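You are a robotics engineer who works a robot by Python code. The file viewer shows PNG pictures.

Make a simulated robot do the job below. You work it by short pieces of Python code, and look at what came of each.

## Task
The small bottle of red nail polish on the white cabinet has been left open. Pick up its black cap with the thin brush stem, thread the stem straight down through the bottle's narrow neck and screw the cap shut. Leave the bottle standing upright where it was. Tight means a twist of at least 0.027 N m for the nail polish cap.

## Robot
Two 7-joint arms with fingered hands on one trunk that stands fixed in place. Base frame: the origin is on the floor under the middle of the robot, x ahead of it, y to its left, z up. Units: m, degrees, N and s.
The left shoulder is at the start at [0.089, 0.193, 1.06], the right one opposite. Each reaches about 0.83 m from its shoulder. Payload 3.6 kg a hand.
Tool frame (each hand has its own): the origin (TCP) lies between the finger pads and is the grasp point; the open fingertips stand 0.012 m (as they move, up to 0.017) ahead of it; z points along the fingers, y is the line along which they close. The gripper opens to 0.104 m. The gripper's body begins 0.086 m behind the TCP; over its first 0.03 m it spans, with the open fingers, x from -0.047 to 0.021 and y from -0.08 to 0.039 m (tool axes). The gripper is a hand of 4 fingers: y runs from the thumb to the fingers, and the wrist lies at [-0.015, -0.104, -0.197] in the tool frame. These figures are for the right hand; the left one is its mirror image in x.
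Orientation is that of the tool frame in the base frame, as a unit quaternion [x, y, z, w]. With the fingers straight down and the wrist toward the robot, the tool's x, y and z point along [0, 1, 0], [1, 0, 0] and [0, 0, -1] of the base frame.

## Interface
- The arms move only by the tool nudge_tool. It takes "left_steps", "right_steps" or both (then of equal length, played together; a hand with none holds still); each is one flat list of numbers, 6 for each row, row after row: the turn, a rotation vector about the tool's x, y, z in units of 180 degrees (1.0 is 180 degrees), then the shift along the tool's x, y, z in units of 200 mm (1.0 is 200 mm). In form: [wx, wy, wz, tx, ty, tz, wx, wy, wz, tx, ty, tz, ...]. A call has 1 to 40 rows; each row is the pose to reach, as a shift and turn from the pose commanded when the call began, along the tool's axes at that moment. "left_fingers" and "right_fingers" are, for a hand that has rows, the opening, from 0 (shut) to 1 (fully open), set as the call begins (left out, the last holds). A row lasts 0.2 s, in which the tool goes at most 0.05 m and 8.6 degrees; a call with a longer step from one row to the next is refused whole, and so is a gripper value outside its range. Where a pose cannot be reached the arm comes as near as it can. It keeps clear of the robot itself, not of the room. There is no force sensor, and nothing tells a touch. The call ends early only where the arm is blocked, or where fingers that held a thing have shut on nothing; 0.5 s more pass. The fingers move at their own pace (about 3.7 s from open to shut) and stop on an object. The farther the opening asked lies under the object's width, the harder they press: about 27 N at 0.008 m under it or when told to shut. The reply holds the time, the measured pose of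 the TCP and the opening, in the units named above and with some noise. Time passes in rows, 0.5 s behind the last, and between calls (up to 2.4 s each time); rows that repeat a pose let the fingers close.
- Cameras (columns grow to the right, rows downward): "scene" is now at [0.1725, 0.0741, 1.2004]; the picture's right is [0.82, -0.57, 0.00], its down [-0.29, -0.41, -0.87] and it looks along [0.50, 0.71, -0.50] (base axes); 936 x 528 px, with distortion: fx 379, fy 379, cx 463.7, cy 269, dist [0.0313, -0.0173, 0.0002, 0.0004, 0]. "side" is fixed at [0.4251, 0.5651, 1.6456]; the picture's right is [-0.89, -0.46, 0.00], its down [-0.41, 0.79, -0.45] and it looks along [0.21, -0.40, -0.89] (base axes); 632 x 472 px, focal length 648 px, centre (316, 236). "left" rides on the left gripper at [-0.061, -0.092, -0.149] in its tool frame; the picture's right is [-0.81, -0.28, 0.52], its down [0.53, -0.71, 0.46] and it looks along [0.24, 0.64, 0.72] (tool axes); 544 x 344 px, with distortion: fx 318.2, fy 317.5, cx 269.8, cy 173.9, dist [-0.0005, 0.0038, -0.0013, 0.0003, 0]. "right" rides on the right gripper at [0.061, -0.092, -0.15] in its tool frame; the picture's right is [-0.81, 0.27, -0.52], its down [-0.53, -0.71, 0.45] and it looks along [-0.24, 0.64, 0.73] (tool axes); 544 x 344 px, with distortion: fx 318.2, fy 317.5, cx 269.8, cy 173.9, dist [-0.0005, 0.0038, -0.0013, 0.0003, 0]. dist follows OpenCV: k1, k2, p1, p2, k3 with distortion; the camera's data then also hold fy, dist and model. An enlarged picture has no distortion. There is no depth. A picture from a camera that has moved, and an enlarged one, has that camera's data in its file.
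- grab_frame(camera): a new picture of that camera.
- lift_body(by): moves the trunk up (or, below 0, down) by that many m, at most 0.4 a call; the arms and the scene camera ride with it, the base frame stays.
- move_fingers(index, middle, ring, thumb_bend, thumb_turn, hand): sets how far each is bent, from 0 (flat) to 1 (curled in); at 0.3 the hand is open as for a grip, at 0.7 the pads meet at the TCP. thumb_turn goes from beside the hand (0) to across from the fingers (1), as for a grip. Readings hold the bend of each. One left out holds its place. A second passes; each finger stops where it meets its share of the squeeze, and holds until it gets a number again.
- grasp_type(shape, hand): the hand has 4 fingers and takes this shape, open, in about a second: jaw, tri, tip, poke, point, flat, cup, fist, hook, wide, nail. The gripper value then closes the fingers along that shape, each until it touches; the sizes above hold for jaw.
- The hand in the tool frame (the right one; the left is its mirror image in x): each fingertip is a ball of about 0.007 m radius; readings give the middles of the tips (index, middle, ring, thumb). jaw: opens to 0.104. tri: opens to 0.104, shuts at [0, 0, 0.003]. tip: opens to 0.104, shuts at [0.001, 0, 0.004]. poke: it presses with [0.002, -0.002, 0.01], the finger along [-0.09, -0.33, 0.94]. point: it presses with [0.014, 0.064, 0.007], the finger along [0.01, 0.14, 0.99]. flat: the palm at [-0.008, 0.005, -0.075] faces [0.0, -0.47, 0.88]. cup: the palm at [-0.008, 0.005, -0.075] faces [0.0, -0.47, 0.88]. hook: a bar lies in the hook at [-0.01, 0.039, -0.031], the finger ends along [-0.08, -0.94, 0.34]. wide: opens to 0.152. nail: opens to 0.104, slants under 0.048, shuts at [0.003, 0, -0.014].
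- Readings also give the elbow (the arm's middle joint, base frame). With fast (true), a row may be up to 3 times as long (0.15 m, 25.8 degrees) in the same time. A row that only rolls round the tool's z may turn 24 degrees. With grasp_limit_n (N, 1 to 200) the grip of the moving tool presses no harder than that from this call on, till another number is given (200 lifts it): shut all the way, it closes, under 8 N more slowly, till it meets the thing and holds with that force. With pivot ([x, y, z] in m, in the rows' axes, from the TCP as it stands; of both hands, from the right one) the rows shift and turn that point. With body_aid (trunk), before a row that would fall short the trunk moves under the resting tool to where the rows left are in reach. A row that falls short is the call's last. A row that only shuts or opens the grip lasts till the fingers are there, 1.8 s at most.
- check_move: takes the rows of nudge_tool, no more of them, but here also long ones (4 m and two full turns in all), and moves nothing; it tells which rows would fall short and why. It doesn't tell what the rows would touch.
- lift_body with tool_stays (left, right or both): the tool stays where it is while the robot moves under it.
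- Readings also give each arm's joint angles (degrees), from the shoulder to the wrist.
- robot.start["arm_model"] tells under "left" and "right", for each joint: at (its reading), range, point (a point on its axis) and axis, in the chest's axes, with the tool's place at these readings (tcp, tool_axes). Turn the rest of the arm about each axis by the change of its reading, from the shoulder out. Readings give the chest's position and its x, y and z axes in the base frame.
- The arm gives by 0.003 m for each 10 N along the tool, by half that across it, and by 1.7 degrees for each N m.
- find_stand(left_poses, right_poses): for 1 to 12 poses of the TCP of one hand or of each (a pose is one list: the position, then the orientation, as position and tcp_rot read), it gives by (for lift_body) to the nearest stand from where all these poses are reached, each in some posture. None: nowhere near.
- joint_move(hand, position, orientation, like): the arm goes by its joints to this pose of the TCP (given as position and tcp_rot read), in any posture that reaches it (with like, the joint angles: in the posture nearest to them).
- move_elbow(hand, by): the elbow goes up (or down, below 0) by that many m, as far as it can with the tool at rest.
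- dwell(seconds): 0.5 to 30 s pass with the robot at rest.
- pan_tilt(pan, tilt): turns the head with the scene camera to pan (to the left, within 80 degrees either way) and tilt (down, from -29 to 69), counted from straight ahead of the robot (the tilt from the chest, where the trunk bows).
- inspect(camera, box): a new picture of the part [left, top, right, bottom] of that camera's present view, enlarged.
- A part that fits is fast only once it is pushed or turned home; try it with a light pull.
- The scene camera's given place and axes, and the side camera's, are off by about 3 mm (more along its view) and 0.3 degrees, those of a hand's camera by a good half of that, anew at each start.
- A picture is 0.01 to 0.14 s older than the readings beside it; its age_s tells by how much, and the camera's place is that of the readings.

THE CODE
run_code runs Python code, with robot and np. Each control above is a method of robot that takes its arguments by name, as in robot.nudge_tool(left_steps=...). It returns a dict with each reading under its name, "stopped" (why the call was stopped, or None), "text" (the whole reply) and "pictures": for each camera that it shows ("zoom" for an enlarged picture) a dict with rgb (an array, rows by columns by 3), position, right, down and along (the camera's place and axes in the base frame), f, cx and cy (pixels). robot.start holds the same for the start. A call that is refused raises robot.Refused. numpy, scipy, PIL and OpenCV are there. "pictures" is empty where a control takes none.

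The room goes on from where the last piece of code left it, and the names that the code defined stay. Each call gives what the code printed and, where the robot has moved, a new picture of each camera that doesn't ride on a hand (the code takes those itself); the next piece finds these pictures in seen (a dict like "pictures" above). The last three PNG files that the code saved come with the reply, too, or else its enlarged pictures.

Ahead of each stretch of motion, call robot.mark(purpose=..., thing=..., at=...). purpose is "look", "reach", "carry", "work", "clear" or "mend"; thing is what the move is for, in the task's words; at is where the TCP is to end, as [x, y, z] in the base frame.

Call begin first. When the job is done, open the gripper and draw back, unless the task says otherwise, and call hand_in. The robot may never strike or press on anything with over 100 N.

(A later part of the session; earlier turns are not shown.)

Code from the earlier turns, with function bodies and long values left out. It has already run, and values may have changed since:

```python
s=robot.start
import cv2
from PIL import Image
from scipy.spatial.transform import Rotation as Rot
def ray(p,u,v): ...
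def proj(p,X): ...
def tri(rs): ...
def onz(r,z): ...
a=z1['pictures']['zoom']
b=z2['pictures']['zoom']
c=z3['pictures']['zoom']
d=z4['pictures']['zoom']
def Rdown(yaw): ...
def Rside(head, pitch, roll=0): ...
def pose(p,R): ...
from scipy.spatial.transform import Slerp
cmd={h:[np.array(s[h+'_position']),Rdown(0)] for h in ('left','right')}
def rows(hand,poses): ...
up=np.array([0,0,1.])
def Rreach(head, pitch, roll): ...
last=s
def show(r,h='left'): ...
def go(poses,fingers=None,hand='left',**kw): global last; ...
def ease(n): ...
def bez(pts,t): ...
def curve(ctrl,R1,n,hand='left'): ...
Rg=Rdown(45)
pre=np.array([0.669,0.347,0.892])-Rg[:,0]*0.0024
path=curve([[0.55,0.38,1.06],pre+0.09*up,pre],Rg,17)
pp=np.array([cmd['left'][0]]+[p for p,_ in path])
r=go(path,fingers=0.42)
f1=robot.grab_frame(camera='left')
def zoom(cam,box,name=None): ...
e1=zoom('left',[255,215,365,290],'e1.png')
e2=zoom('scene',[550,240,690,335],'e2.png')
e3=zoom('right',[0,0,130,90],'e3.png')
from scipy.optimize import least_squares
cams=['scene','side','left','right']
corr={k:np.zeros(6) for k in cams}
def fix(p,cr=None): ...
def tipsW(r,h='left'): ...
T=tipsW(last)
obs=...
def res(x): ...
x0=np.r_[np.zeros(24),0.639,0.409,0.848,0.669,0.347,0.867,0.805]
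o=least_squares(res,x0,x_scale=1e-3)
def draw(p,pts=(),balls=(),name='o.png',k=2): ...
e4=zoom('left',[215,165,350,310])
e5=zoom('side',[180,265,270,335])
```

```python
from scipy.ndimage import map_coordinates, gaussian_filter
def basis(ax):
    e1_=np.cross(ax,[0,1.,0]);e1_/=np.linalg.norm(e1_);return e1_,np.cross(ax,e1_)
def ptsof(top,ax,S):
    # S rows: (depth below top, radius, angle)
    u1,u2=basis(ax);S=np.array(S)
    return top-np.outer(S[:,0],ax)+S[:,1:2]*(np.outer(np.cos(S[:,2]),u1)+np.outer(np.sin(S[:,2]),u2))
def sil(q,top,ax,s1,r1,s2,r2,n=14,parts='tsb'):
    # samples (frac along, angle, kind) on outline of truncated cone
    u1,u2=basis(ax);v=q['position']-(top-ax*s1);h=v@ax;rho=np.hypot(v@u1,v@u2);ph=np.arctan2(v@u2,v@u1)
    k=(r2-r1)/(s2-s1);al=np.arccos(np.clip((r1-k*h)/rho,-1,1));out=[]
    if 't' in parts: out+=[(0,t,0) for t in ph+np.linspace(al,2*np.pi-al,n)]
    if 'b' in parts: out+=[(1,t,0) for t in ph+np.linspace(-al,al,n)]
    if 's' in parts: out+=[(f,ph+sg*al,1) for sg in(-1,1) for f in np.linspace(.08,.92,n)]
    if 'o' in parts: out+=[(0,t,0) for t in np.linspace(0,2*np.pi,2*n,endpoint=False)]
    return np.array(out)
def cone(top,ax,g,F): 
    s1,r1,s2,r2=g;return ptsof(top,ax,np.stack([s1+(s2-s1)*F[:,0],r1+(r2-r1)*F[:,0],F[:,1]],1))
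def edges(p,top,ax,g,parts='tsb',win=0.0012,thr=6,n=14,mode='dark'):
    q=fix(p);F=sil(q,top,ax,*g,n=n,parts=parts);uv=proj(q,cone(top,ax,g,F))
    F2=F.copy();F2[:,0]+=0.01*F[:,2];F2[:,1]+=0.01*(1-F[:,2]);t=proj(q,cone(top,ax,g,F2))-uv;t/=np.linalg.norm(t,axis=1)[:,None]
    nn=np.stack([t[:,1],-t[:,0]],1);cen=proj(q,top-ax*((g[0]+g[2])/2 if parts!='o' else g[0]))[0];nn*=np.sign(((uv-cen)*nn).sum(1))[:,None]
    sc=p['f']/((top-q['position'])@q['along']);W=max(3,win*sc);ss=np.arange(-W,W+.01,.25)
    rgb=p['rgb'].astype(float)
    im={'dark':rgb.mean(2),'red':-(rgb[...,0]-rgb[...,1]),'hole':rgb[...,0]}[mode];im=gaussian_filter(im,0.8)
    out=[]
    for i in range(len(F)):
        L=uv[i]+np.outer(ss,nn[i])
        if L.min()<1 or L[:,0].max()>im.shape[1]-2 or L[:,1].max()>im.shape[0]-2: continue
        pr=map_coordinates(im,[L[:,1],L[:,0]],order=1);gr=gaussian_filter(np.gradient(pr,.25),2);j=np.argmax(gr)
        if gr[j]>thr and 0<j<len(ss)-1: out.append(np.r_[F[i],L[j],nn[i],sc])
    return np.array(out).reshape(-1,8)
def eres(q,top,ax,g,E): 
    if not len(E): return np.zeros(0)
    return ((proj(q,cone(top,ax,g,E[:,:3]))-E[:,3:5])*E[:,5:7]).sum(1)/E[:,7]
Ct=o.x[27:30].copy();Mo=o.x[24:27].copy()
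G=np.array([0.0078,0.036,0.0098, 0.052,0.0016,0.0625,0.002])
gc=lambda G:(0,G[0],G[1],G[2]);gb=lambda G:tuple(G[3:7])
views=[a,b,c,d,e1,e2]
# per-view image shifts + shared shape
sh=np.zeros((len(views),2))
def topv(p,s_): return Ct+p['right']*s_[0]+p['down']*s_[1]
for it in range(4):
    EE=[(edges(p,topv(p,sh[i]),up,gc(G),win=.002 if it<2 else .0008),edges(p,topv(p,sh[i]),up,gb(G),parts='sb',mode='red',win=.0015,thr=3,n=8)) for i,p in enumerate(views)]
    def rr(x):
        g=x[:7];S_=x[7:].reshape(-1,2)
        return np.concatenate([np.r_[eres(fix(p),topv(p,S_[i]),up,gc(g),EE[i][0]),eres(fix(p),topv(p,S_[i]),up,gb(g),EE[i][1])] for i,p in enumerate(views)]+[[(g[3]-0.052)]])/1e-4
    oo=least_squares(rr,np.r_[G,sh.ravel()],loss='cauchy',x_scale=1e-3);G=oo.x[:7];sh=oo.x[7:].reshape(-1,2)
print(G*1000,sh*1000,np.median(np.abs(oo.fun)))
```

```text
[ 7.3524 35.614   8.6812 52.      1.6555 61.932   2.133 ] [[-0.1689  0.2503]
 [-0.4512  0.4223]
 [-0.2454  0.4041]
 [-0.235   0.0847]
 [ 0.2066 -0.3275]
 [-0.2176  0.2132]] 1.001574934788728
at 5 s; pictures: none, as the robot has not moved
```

```python
def dbg(p,Es,name,k=2):
    im=cv2.resize(p['rgb'],None,fx=k,fy=k,interpolation=cv2.INTER_CUBIC)
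    for E in Es:
        for uv in (E[:,3:5]+.5)*k: cv2.circle(im,(int(uv[0]),int(uv[1])),1,(0,255,0),-1)
    Image.fromarray(im).save(name)
dbg(a,EE[0],'d0.png',1);dbg(e1,EE[4],'d1.png')
obs=[(a,'m',291.5,155),(b,'m',271,313.5),(c,'m',186.5,222.5),(e2,T[1],454,169),(e2,T[0],516,171),(e2,T[3],525.5,278),(e4,T[0],253.5,59),(e4,T[1],202,95.5),(e3,T[1],131,17),(e3,T[3],205,184),(e5,T[3],485,112)]
def res(x):
    cr={k:x[6*i:6*i+6] for i,k in enumerate(cams)};g=x[30:37];out=[]
    for p,n,u,v in obs:
        X=x[24:27] if isinstance(n,str) else n
        out+=list((proj(fix(p,cr[p['cam']]),X)[0]-[u,v])/p['f']*np.linalg.norm(X-p['position'])/(0.0004 if isinstance(n,str) else 0.0007))
    for i,p in enumerate(views):
        q=fix(p,cr[p['cam']]);s_=x[37+2*i:39+2*i];t=x[27:30]+p['right']*s_[0]+p['down']*s_[1]
        out+=list(eres(q,t,up,gc(g),EE[i][0])/4e-4)+list(eres(q,t,up,gb(g),EE[i][1])/4e-4)+list(s_/4e-4)
    for k in cams:
        sc=1 if k in('scene','side') else 0.55
        out+=list(cr[k][:3]/(np.array([0.002,0.002,0.003])*sc))+list(cr[k][3:]/np.radians(0.2*sc))
    return np.array(out+[(g[3]-.052)*1e4])
o=least_squares(res,np.r_[o.x[:24],Mo,Ct,G,np.zeros(12)],x_scale=1e-3,loss='soft_l1');print(o.cost,o.x[24:37],o.x[37:]*1000,np.sqrt(np.diag(np.linalg.inv(o.jac.T@o.jac)))[24:30]);print(o.x[:24].reshape(4,6));print(o.fun[:20])
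for i,k in enumerate(cams):corr[k]=o.x[6*i:6*i+6]
Mo=o.x[24:27].copy();Ct=o.x[27:30].copy();G=o.x[30:37].copy()
Rm=Rot.from_quat(last['left_tcp_rot']).as_matrix()
print('cap in tool',Rm.T@(Ct-last['left_position']))
```

```text
65.42408367974504 [0.642  0.4102 0.8463 0.672  0.3472 0.8642 0.0073 0.0355 0.0086 0.052
 0.0015 0.0618 0.0018] [-0.0855  0.0178 -0.0978  0.0038 -0.1865 -0.1921 -0.0476  0.0776  0.321
  0.1301 -0.131  -0.0255] [0.0008 0.0005 0.0008 0.0005 0.0004 0.0006]
[[ 0.0015 -0.0002  0.0038  0.0028 -0.0006  0.0091]
 [ 0.0015 -0.0014 -0.0004 -0.0025 -0.0061  0.0043]
 [-0.0002 -0.0003  0.0008  0.0017 -0.0004  0.0019]
 [-0.0002 -0.      0.0048 -0.0004 -0.0027  0.0007]]
[ 0.3089 -0.2027  0.0188  0.2881  0.1719  0.1081 -1.4325  0.6121 -0.1203
  0.3729 -0.2111 -0.7181 -0.1277  0.0413  0.0869 -0.7808 -0.7244  1.2396
  0.3941 -0.72  ]
cap in tool [0.0013 0.0019 0.0287]
at 5 s; pictures: d0.png, d1.png
```

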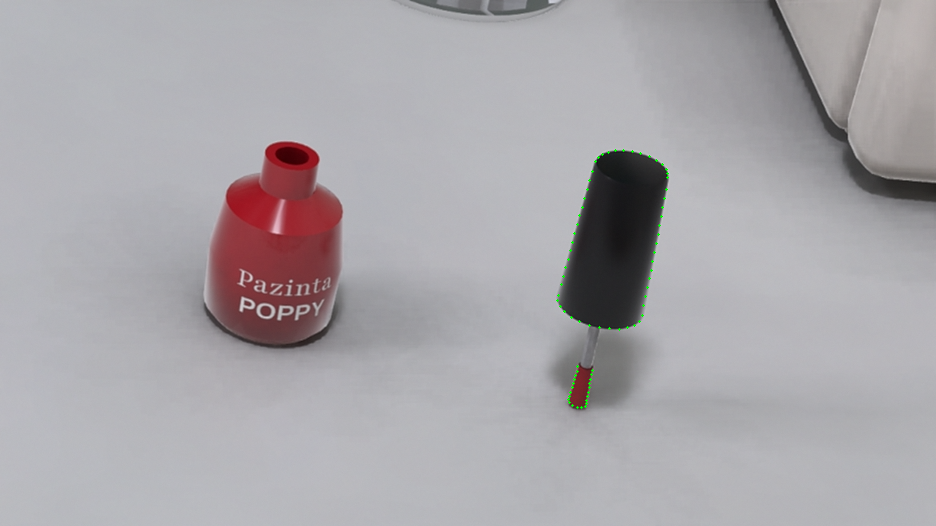

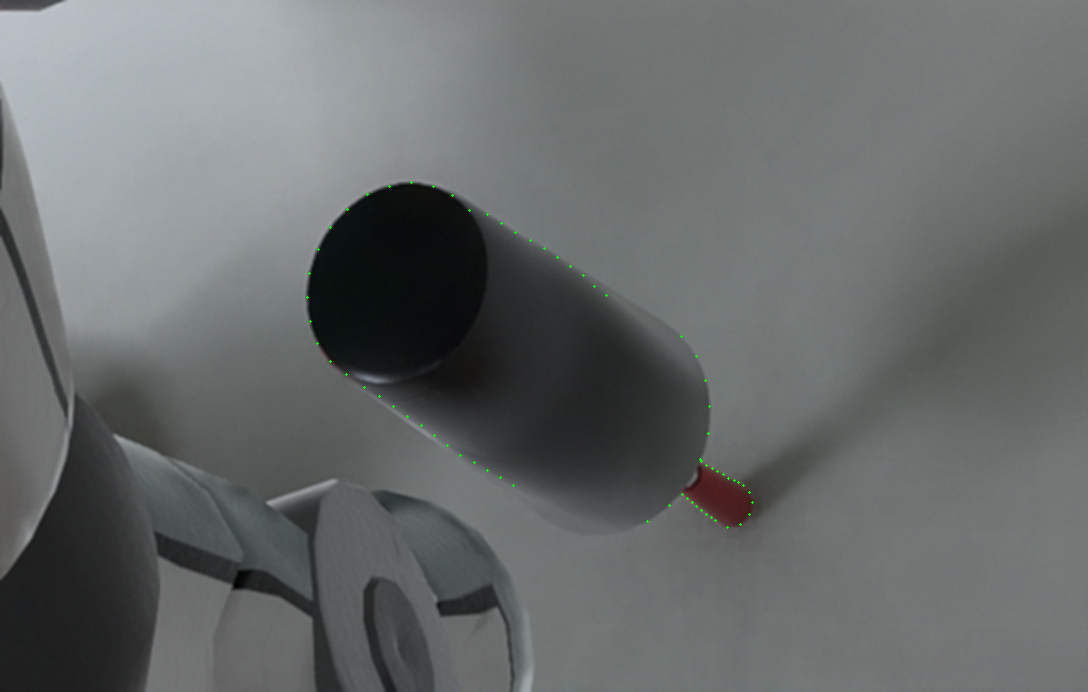

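```python
off=np.array(last['left_position'])-cmd['left'][0]
tgt=Ct-0.012*up-Rg[:,1]*0.0015
robot.mark(purpose='reach',thing='nail polish cap',at=[float(x) for x in tgt])
r=go(curve([tgt-off],Rg,6),fingers=0.25)
T=tipsW(last)
e6=zoom('left',[235,195,345,285]);e7=zoom('scene',[570,260,670,335]);e8=zoom('side',[190,270,270,330])
def fitcap(views,top,ax,fixax=False,wins=(.002,.0015,.0008),masks=None):
    x=np.r_[top,ax[0]/ax[2],ax[1]/ax[2]]
    un=lambda x:(x[:3],np.r_[x[3:5],1]/np.linalg.norm(np.r_[x[3:5],1]))
    for w_ in wins:
        t,A=un(x);EE=[]
        for i,p in enumerate(views):
            E=edges(p,t,A,gc(G),win=w_,parts=masks[i] if masks else 'tsb')
            EE.append((E,edges(p,t,A,gb(G),parts='sb',mode='red',win=max(w_,.0012),thr=2,n=10)))
        def rr(x):
            t,A=un(x)
            return np.concatenate([np.r_[eres(fix(p),t,A,gc(G),EE[i][0]),eres(fix(p),t,A,gb(G),EE[i][1])] for i,p in enumerate(views)]+([x[3:5]] if fixax else []))/1.5e-4
        oo=least_squares(rr,x,loss='cauchy',x_scale=1e-3);x=oo.x
    return un(x)+(EE,np.median(np.abs(oo.fun)))
t_,A_,EE2,md=fitcap([e6,e7,e8],Ct,up,True)
Rm=Rot.from_quat(last['left_tcp_rot']).as_matrix()
print(t_,md,'cap in tool',Rm.T@(t_-last['left_position']),Rm.T@(Ct-last['left_position']))
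def outline(p,t,A): 
    q=fix(p);return np.r_[cone(t,A,gc(G),sil(q,t,A,*gc(G))),cone(t,A,gb(G),sil(q,t,A,*gb(G),n=5))]
draw(e6,outline(e6,Ct,up),T,'o6.png');draw(e7,outline(e7,Ct,up),T,'o7.png',1);draw(e8,outline(e8,Ct,up),T,'o8.png',1)
```

```text
t 6.2 stop None pos [0.6708, 0.3459, 0.8524] yaw 45.08 z [ 0.  0. -1.] w 0.026
  cmd [0.67   0.3464 0.8513] tips [[-0.0095, 0.0209, 0.0044], [0.0089, 0.0197, 0.0038], [0.0246, -0.007, -0.0549], [0.0005, -0.0203, 0.0025]] bend [0.6, 0.6, 0.95, 0.61, 1.0]
  q [-31.3, 140.5, 45.8, 76.9, 75.7, -60.9, 88.2] elbow [0.3292, 0.3754, 1.1418] chest [0.0728, -0.0004, 1.0718]
[0.6713 0.3466 0.8649] 0.6066012100319226 cap in tool [ 0.0002  0.0009 -0.0125] [ 0.0001  0.0017 -0.0118]
at 6 s; pictures: scene, side, o6.png, o7.png, o8.png
```

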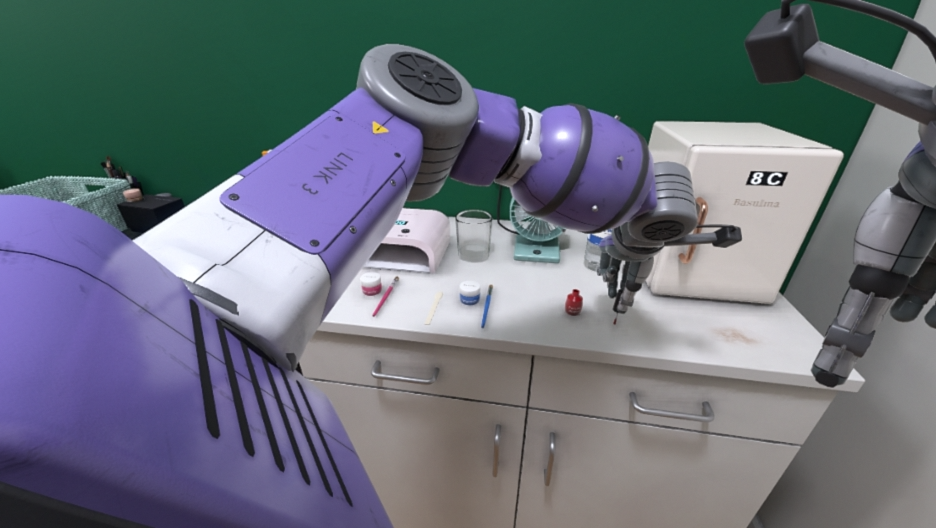

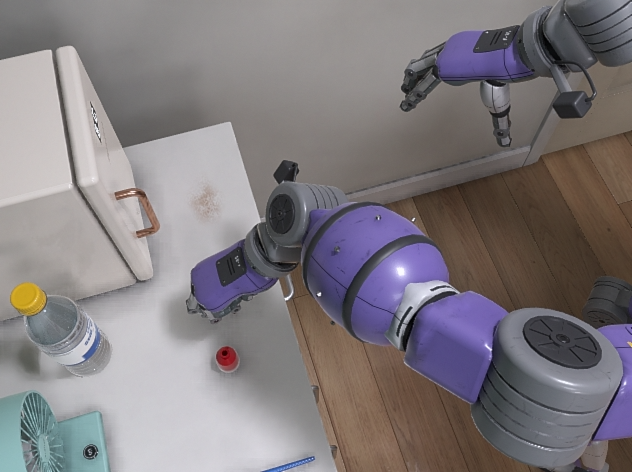

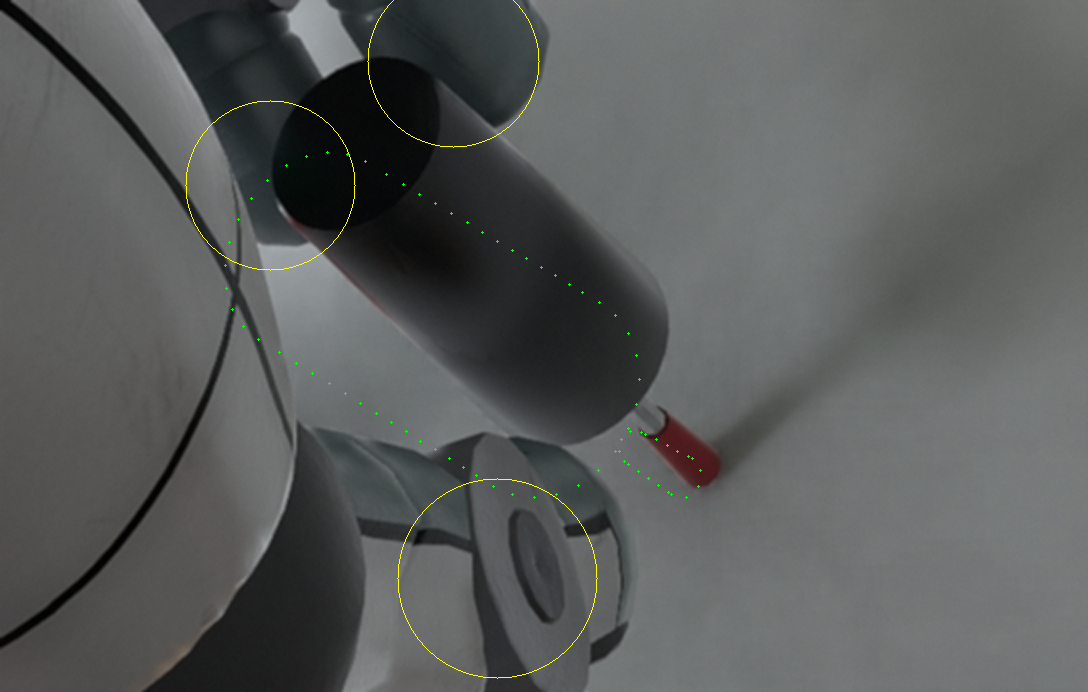

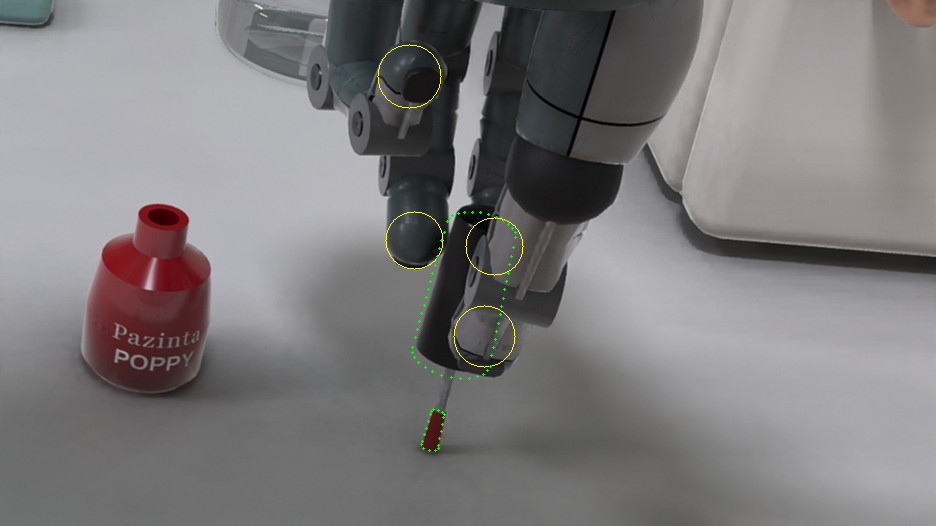

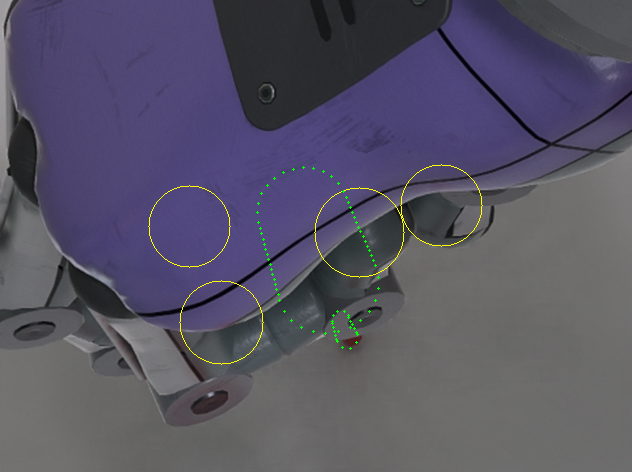

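```python
foot=Ct-0.0618*up+Rg[:,1]*0.002
t0_=Ct+Rg[:,1]*0.008;A0=(t0_-foot)/np.linalg.norm(t0_-foot)
e9=zoom('right',[0,30,90,90])
t_,A_,EE2,md=fitcap([e6,e7,e9],t0_,A0)
foot=t_-A_*G[5]
print(t_,A_,np.degrees(np.arccos(A_[2])),md,'foot',foot,'in tool',Rm.T@(foot-last['left_position']))
for X in T[[0,1,3]]: print(np.linalg.norm(np.cross(X-t_,A_)),(t_-X)@A_)
draw(e6,outline(e6,t_,A_),T,'o6.png');draw(e7,outline(e7,t_,A_),T,'o7.png',1);draw(e9,outline(e9,t_,A_),T,'o9.png',2)
```

```text
[0.6797 0.3513 0.8621] [0.0896 0.0499 0.9947] 5.886873673488328 0.7288761338935559 foot [0.6741 0.3483 0.8006] in tool [-0.0007  0.004   0.0518]
0.014214179766858534 0.01272565964604488
0.01544412254498056 0.012765690898047475
0.02917633860317559 0.015180515811085968
at 6 s; pictures: o6.png, o7.png, o9.png
```

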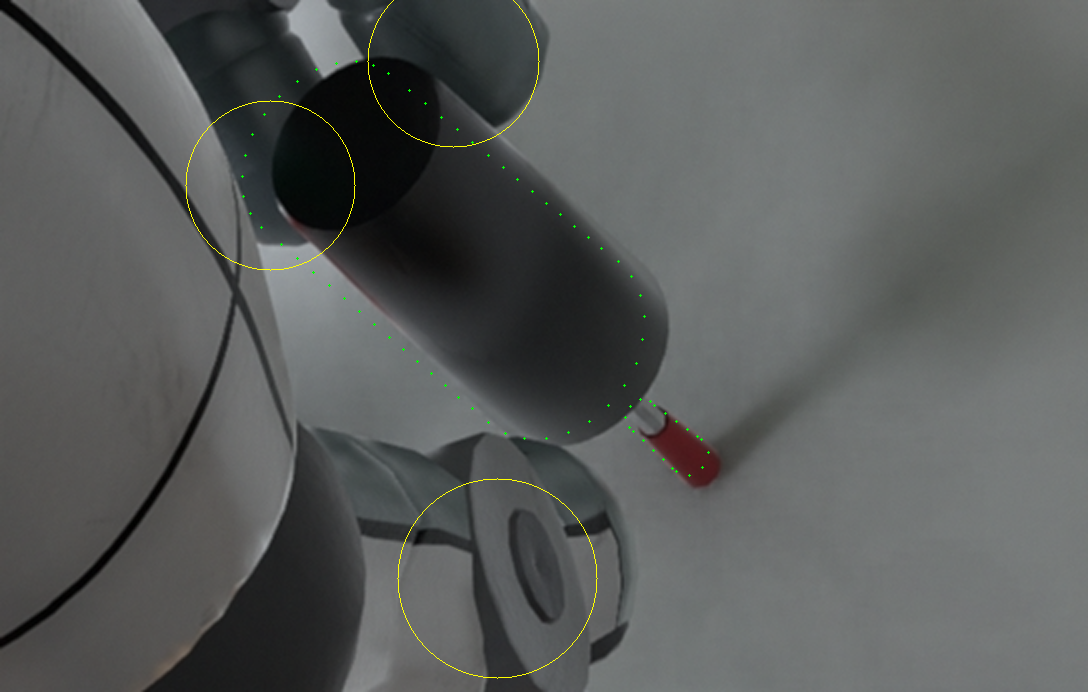

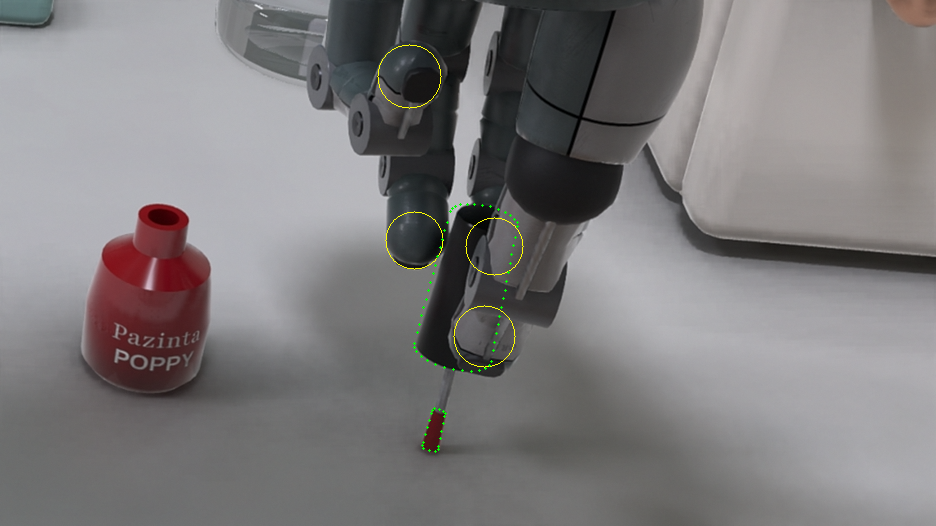

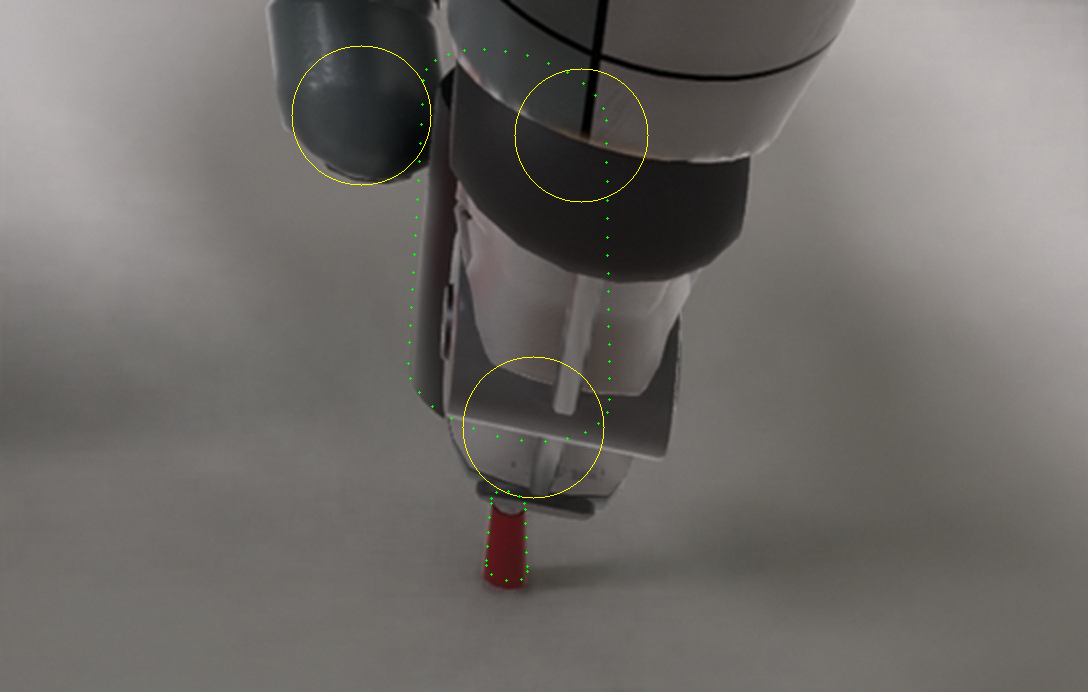

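```python
e6=zoom('left',[235,195,345,285]);e7=zoom('scene',[570,260,670,335]);e8=zoom('side',[190,270,270,330])
q=fix(e6)
tt=onz(ray(q,178,71.5),0.8640);ff=onz(ray(q,351,233),0.8026)
print(tt,ff,Rm.T@(tt-last['left_position']),Rm.T@(ff-last['left_position']))
A0=(tt-ff)/np.linalg.norm(tt-ff)
draw(e6,outline(e6,tt,A0),T,'o6.png');draw(e7,outline(e7,tt,A0),T,'o7.png',1);draw(e9,outline(e9,tt,A0),T,'o9.png',2)
```

```text
[0.6803 0.3471 0.864 ] [0.6734 0.3455 0.8026] [-0.0058  0.0075 -0.0116] [-0.0021  0.0015  0.0498]
at 6 s; pictures: o6.png, o7.png, o9.png
```

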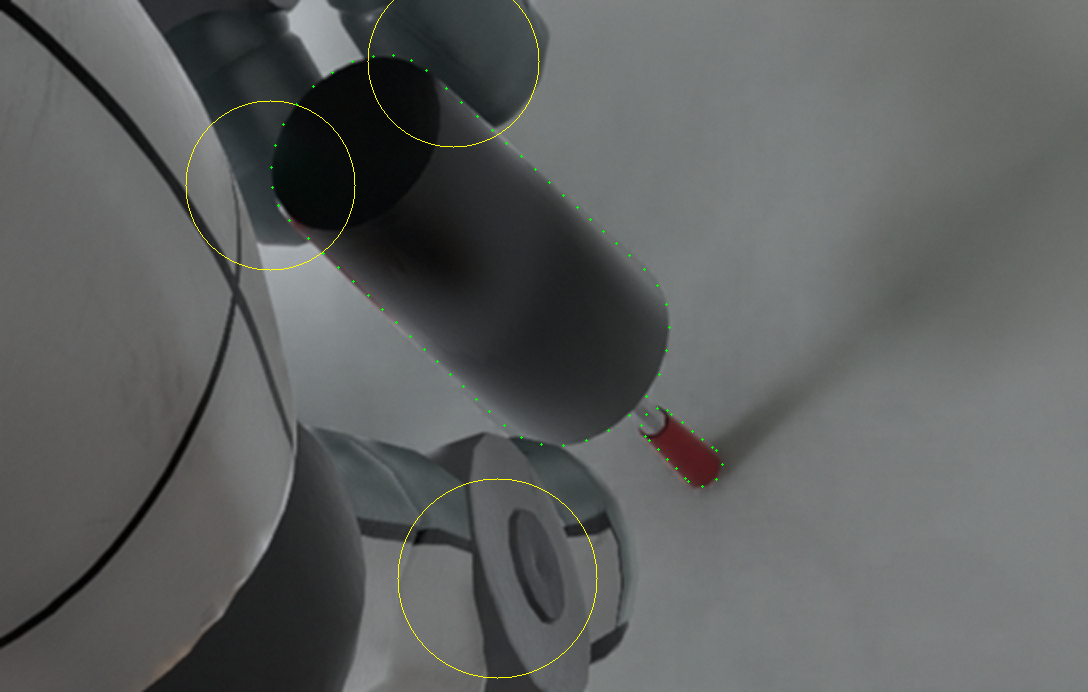

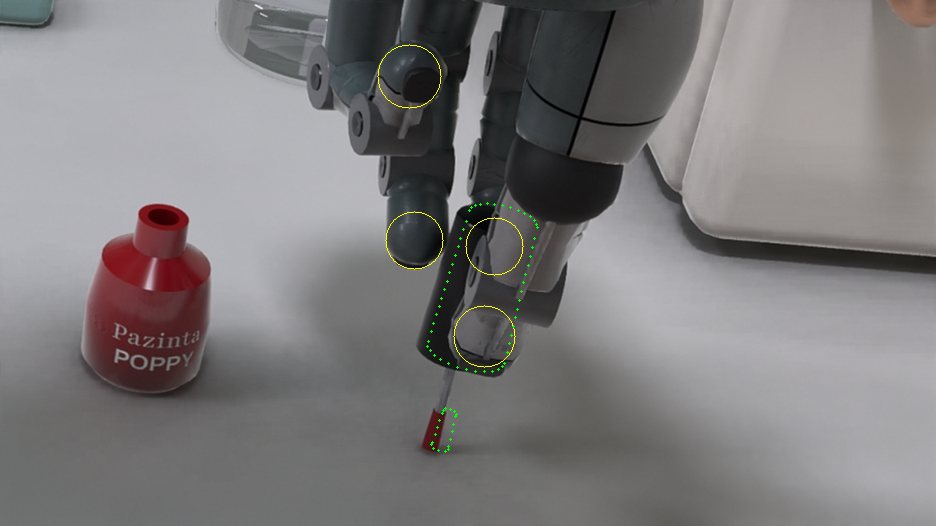

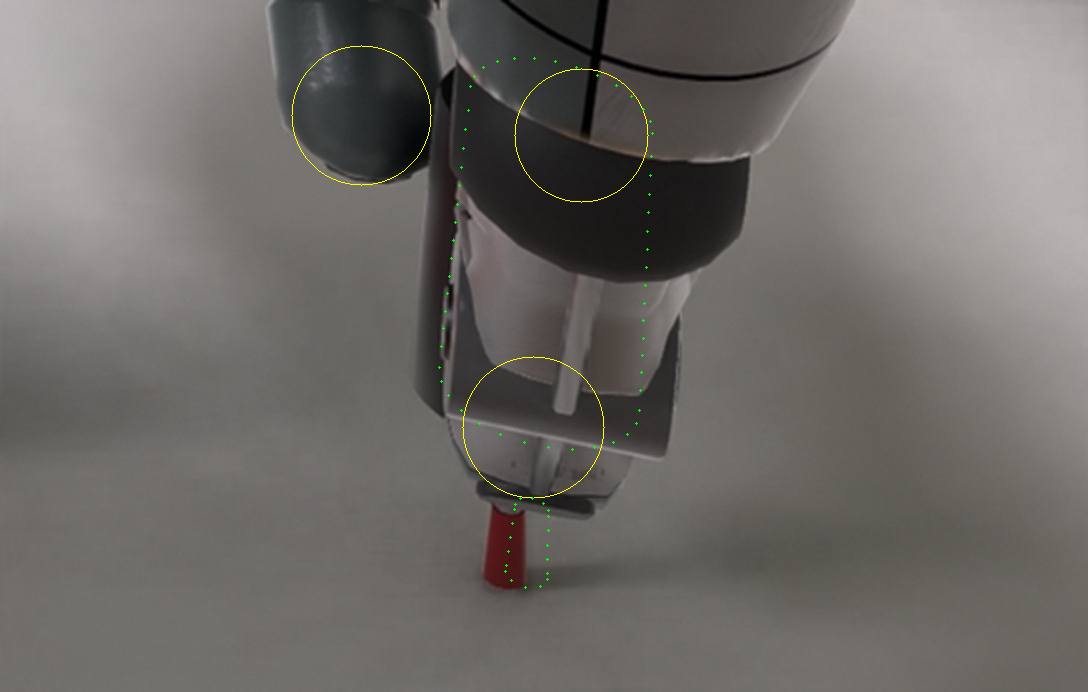

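```python
rd6=last
p=cmd['left'][0]-Rg[:,0]*0.001
robot.mark(purpose='reach',thing='nail polish cap',at=[float(x) for x in p])
r=go([(p,Rg)]*3,fingers=0,grasp_limit_n=7)
T=tipsW(last)
g1=zoom('left',[235,195,345,285]);g2=zoom('scene',[570,260,670,335]);g3=zoom('right',[0,30,90,90])
draw(g1,outline(g1,Ct,up),T,'o6.png');draw(g2,outline(g2,Ct,up),T,'o7.png',1);draw(g3,outline(g3,Ct,up),T,'o9.png',2)
```

```text
t 8.3 stop None pos [0.6708, 0.3459, 0.8527] yaw 45.08 z [ 0.  0. -1.] w 0.0073
  cmd [0.6707 0.3457 0.8513] tips [[-0.0089, 0.0124, 0.0042], [0.0087, 0.0052, 0.0029], [0.0246, -0.0055, -0.061], [-0.0005, -0.0124, 0.0034]] bend [0.65, 0.71, 0.99, 0.66, 1.0]
  q [-31.3, 140.5, 45.8, 76.9, 75.8, -61.0, 88.2] elbow [0.3303, 0.3752, 1.1459] chest [0.0728, -0.0004, 1.0718]
at 8 s; pictures: scene, side, o6.png, o7.png, o9.png
```

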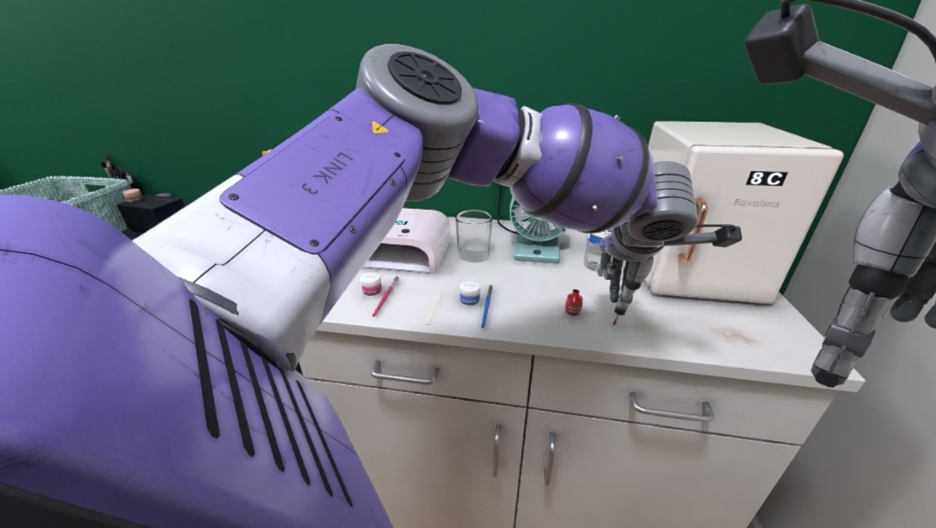

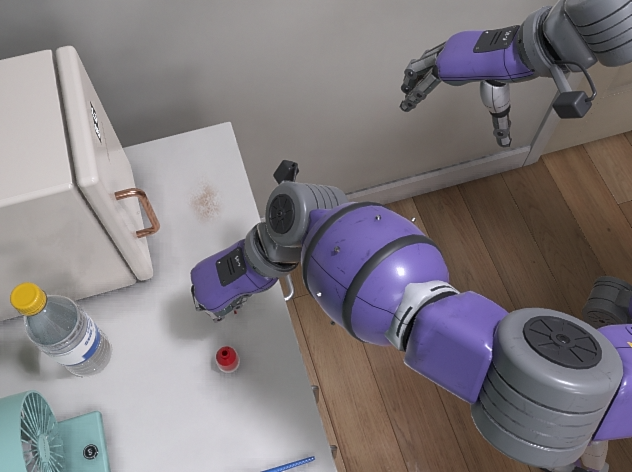

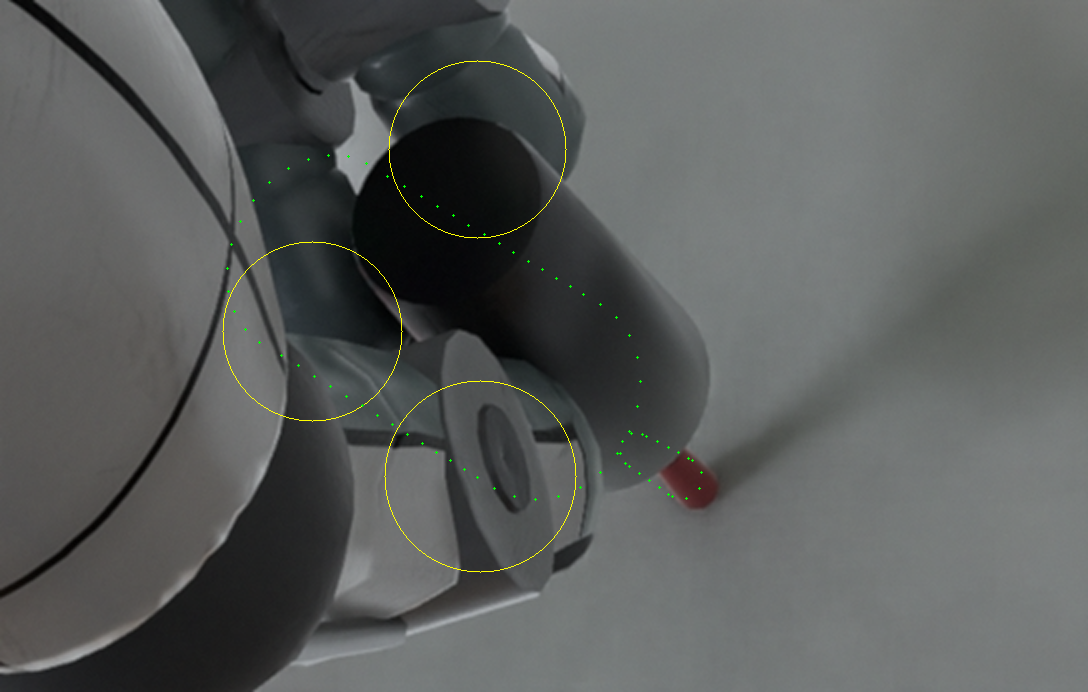

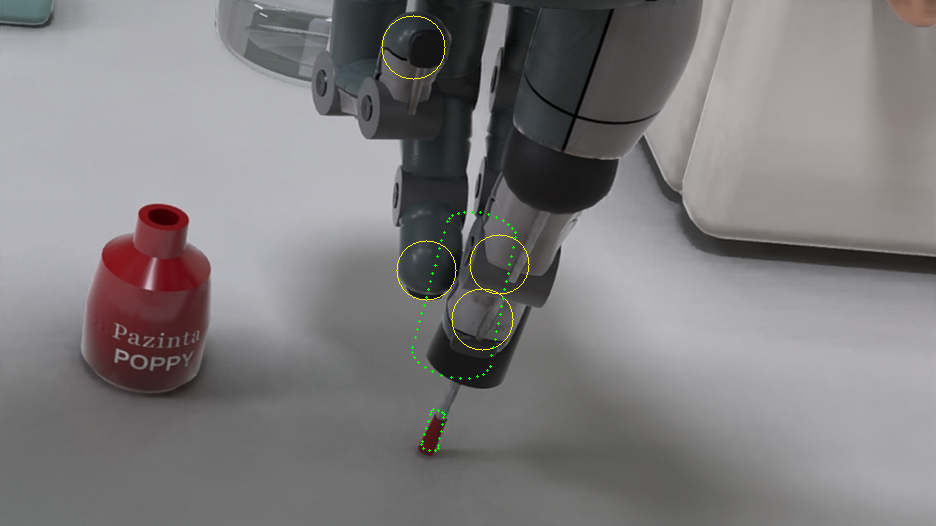

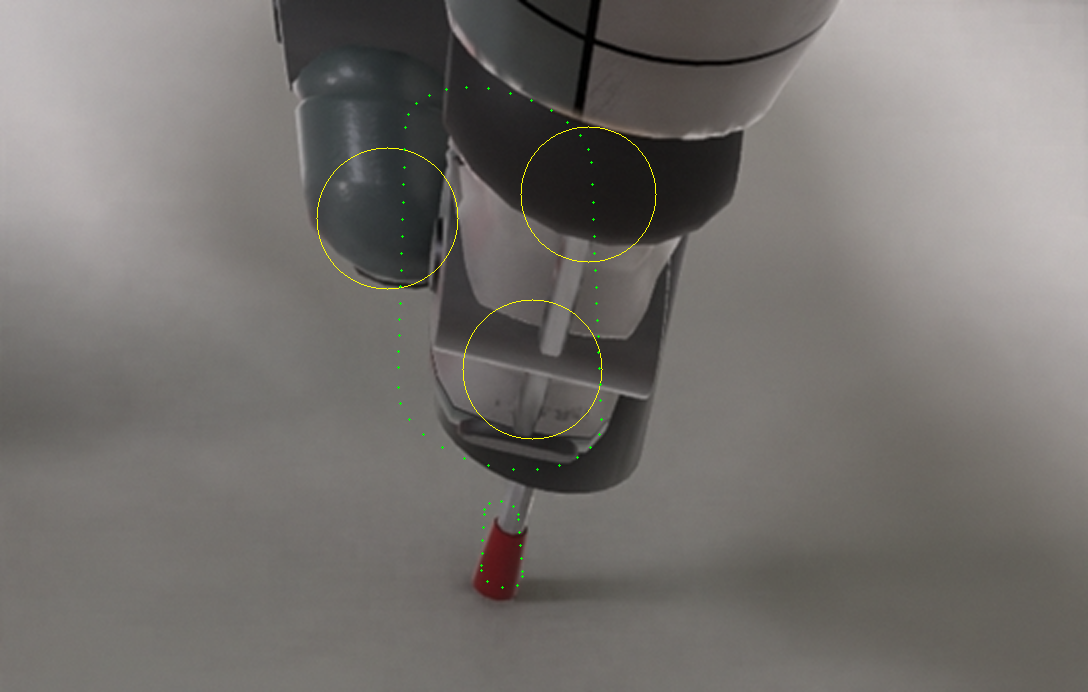

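```python
g1=zoom('left',[235,195,345,285]);g2=zoom('scene',[570,260,670,335]);g3=zoom('right',[0,30,90,90]);g4=zoom('side',[190,270,270,330])
ff,e_=tri([ray(fix(g1),348.5,243.5),ray(fix(g2),427,451),ray(fix(g3),247.5,292)]);print(ff,e_)
tt=onz(ray(fix(g1),223.5,106),ff[2]+0.061);A0=(tt-ff)/np.linalg.norm(tt-ff);print(tt,A0)
t_,A_,EE2,md=fitcap([g1,g2,g3],tt,A0,masks=['tsb','b','b'])
Rm=Rot.from_quat(last['left_tcp_rot']).as_matrix()
print(t_,A_,np.degrees(np.arccos(A_[2])),md,'top in tool',Rm.T@(t_-last['left_position']),'axis',Rm.T@A_, 'foot',t_-A_*G[5])
for X in T[[0,1,3]]: print(np.linalg.norm(np.cross(X-t_,A_)),(t_-X)@A_)
draw(g1,outline(g1,t_,A_),T,'o6.png');draw(g2,outline(g2,t_,A_),T,'o7.png',1);draw(g4,outline(g4,t_,A_),T,'o9.png',1)
```

```text
[0.6717 0.3473 0.8005] [np.float64(0.0006295283359249504), np.float64(0.00036747241805611114), np.float64(0.00039577243726359265)]
[0.6778 0.3393 0.8615] [ 0.0989 -0.1286  0.9868]
[0.6783 0.3406 0.86  ] [ 0.0957 -0.127   0.9873] 9.147323525407788 0.5822725147194587 top in tool [-0.009   0.0016 -0.0073] axis [-0.1574 -0.0224 -0.9873] foot [0.6724 0.3485 0.799 ]
0.010714042720793293 0.01162275026768043
0.01627005360867712 0.012948409112185495
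0.0157452526145968 0.011600493278652755
at 8 s; pictures: o6.png, o7.png, o9.png
```

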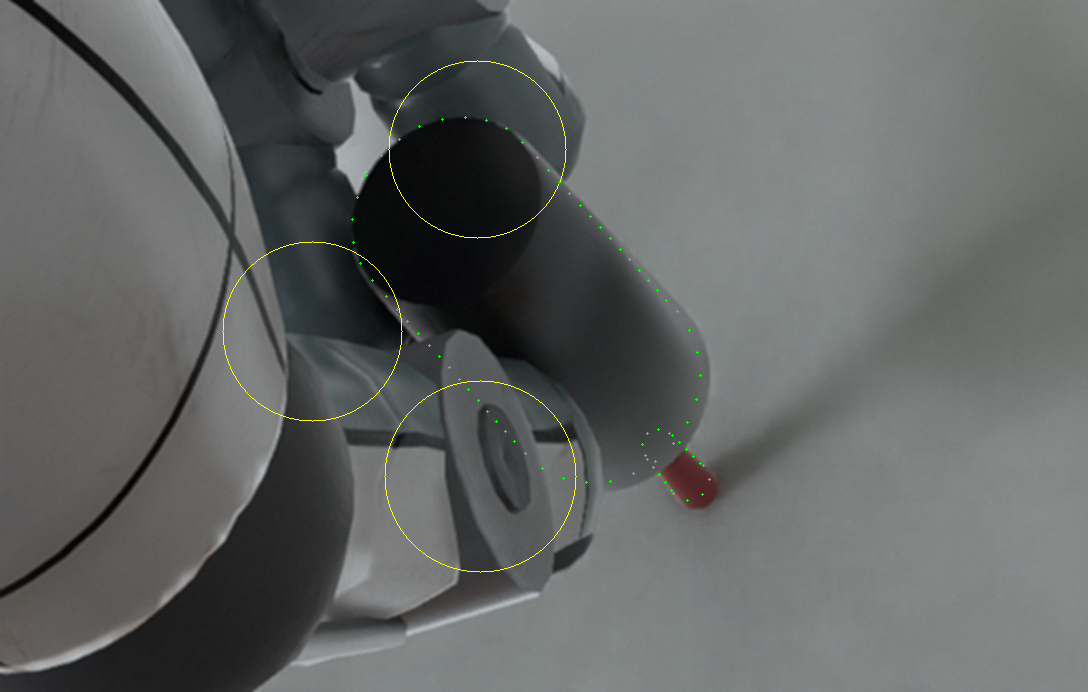

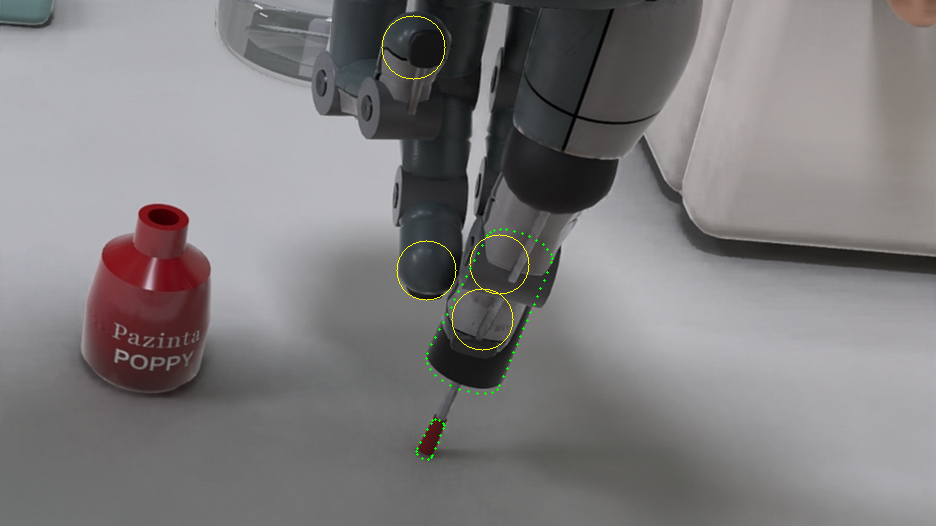

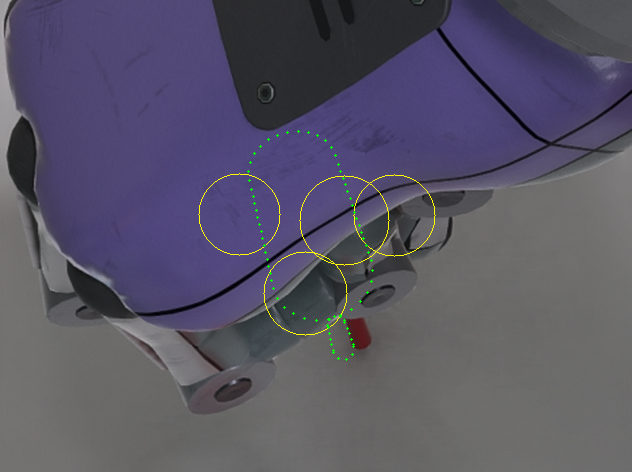

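```python
def fitview(p,t,A,parts='tsb',wins=(.0015,.001,.0006),depth=False):
    # in-image fit: 2 shifts + 1 in-image rotation (+ optional foreshortening)
    q=fix(p);v=t-A*0.03-q['position'];v/=np.linalg.norm(v);l=np.cross(v,A);l/=np.linalg.norm(l);m=np.cross(l,v);k=np.cross(l,A)
    def un(x):
        AA=A+l*x[2]+k*x[3];return t+l*x[0]+m*x[1],AA/np.linalg.norm(AA)
    x=np.zeros(4)
    for w_ in wins:
        tt,AA=un(x);E=edges(p,tt,AA,gc(G),win=w_,parts=parts,thr=2.5);Eb=edges(p,tt,AA,gb(G),parts='sb',mode='red',win=max(w_,.001),thr=2,n=10)
        oo=least_squares(lambda x:np.r_[eres(q,*un(x),gc(G),E)/1.5e-4,eres(q,*un(x),gb(G),Eb)/1.5e-4,x[3]*(1 if depth else 1e3)],x,loss='soft_l1',x_scale=1e-3);x=oo.x
    tt,AA=un(x);n=np.cross(tt-q['position'],AA)
    return tt,AA,n/np.linalg.norm(n)
tt=onz(ray(fix(g1),223.5,106),0.8635);ff=onz(ray(fix(g1),348.5,243.5),0.8025);A0=(tt-ff)/np.linalg.norm(tt-ff)
t1,A1,n1=fitview(g1,tt,A0,depth=True)
t2,A2,n2=fitview(g2,t_+0.0012*up,A_,'b');t3,A3,n3=fitview(g3,t_+0.001*up,A_,'b')
for n in (n2,n3):
    A=np.cross(n1,n);A*=np.sign(A[2])/np.linalg.norm(A);print(Rm.T@A)
print(Rm.T@A1,Rm.T@(t1-last['left_position']),Rm.T@(t1-A1*G[5]-last['left_position']))
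for X in T[[0,1,3]]: print(np.linalg.norm(np.cross(X-t1,A1)),(t1-X)@A1)
draw(g1,outline(g1,t1,A1),T,'o6.png');draw(g2,outline(g2,t2,A2),T,'o7.png',1)
axT=Rm.T@A1;footT=Rm.T@(t1-A1*G[5]-last['left_position'])
def Rplumb(yaw,axT):
    v=np.cross(axT,[0,0,-1.]);ang=np.arcsin(np.linalg.norm(v))
    return Rdown(yaw)@Rot.from_rotvec(v/max(np.linalg.norm(v),1e-9)*ang).as_matrix()
R1=Rplumb(90,axT);p1=Mo+0.008*up-R1@footT;print(R1@axT,p1)
p0=cmd['left'][0];sl=Slerp([0,1],Rot.from_matrix([Rg,R1]))
path=[]
for t in ease(18):
    k=np.clip((t-0.08)/0.9,0,1)
    path.append((bez([p0,p0+0.06*up,p0+0.085*up,p1+0.025*up,p1],t),sl(k).as_matrix()))
for p,R in path: f=p+R@footT;print(f,np.linalg.norm((f-Mo)[:2]).round(4))
print(robot.check_move(left_steps=rows('left',path))['text'])
```

```text
[-0.1546 -0.0122 -0.9879]
[-0.1535 -0.0088 -0.9881]
[-0.1573 -0.0204 -0.9873] [-0.0105 -0.001  -0.0108] [-0.0008  0.0003  0.0503]
0.013095389240835805 0.015309927886231265
0.01780405679900598 0.016648631751116014
0.014008435295879916 0.015335097789866109
[-0. -0.  1.] [0.6334 0.4109 0.9038]
[0.6715 0.3454 0.8032] 0.0712
[0.6714 0.3454 0.809 ] 0.0712
[0.6714 0.3455 0.8177] 0.0711
[0.6716 0.3457 0.828 ] 0.0709
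[0.6715 0.3465 0.839 ] 0.0702
[0.6709 0.3484 0.8495] 0.0681
[0.6694 0.352  0.8586] 0.0643
[0.6669 0.3575 0.8659] 0.0583
[0.6635 0.3648 0.8708] 0.0502
[0.6592 0.3734 0.8733] 0.0405
[0.6547 0.3827 0.8735] 0.0302
[0.6503 0.3916 0.8718] 0.0204
[0.6467 0.3991 0.8688] 0.012
[0.6441 0.4047 0.8649] 0.0059
[0.6427 0.4081 0.861 ] 0.0022
[0.6422 0.4097 0.8575] 0.0005
[0.6421 0.4101 0.8551] 0.0
[0.642  0.4102 0.8543] 0.0
every row is in reach
left fingertips at the last pose, as now bent (base frame): [[0.643, 0.422, 0.902], [0.625, 0.415, 0.9], [0.599, 0.405, 0.961], [0.634, 0.397, 0.902]]
at 8 s; pictures: scene, side, o6.png, o7.png
```

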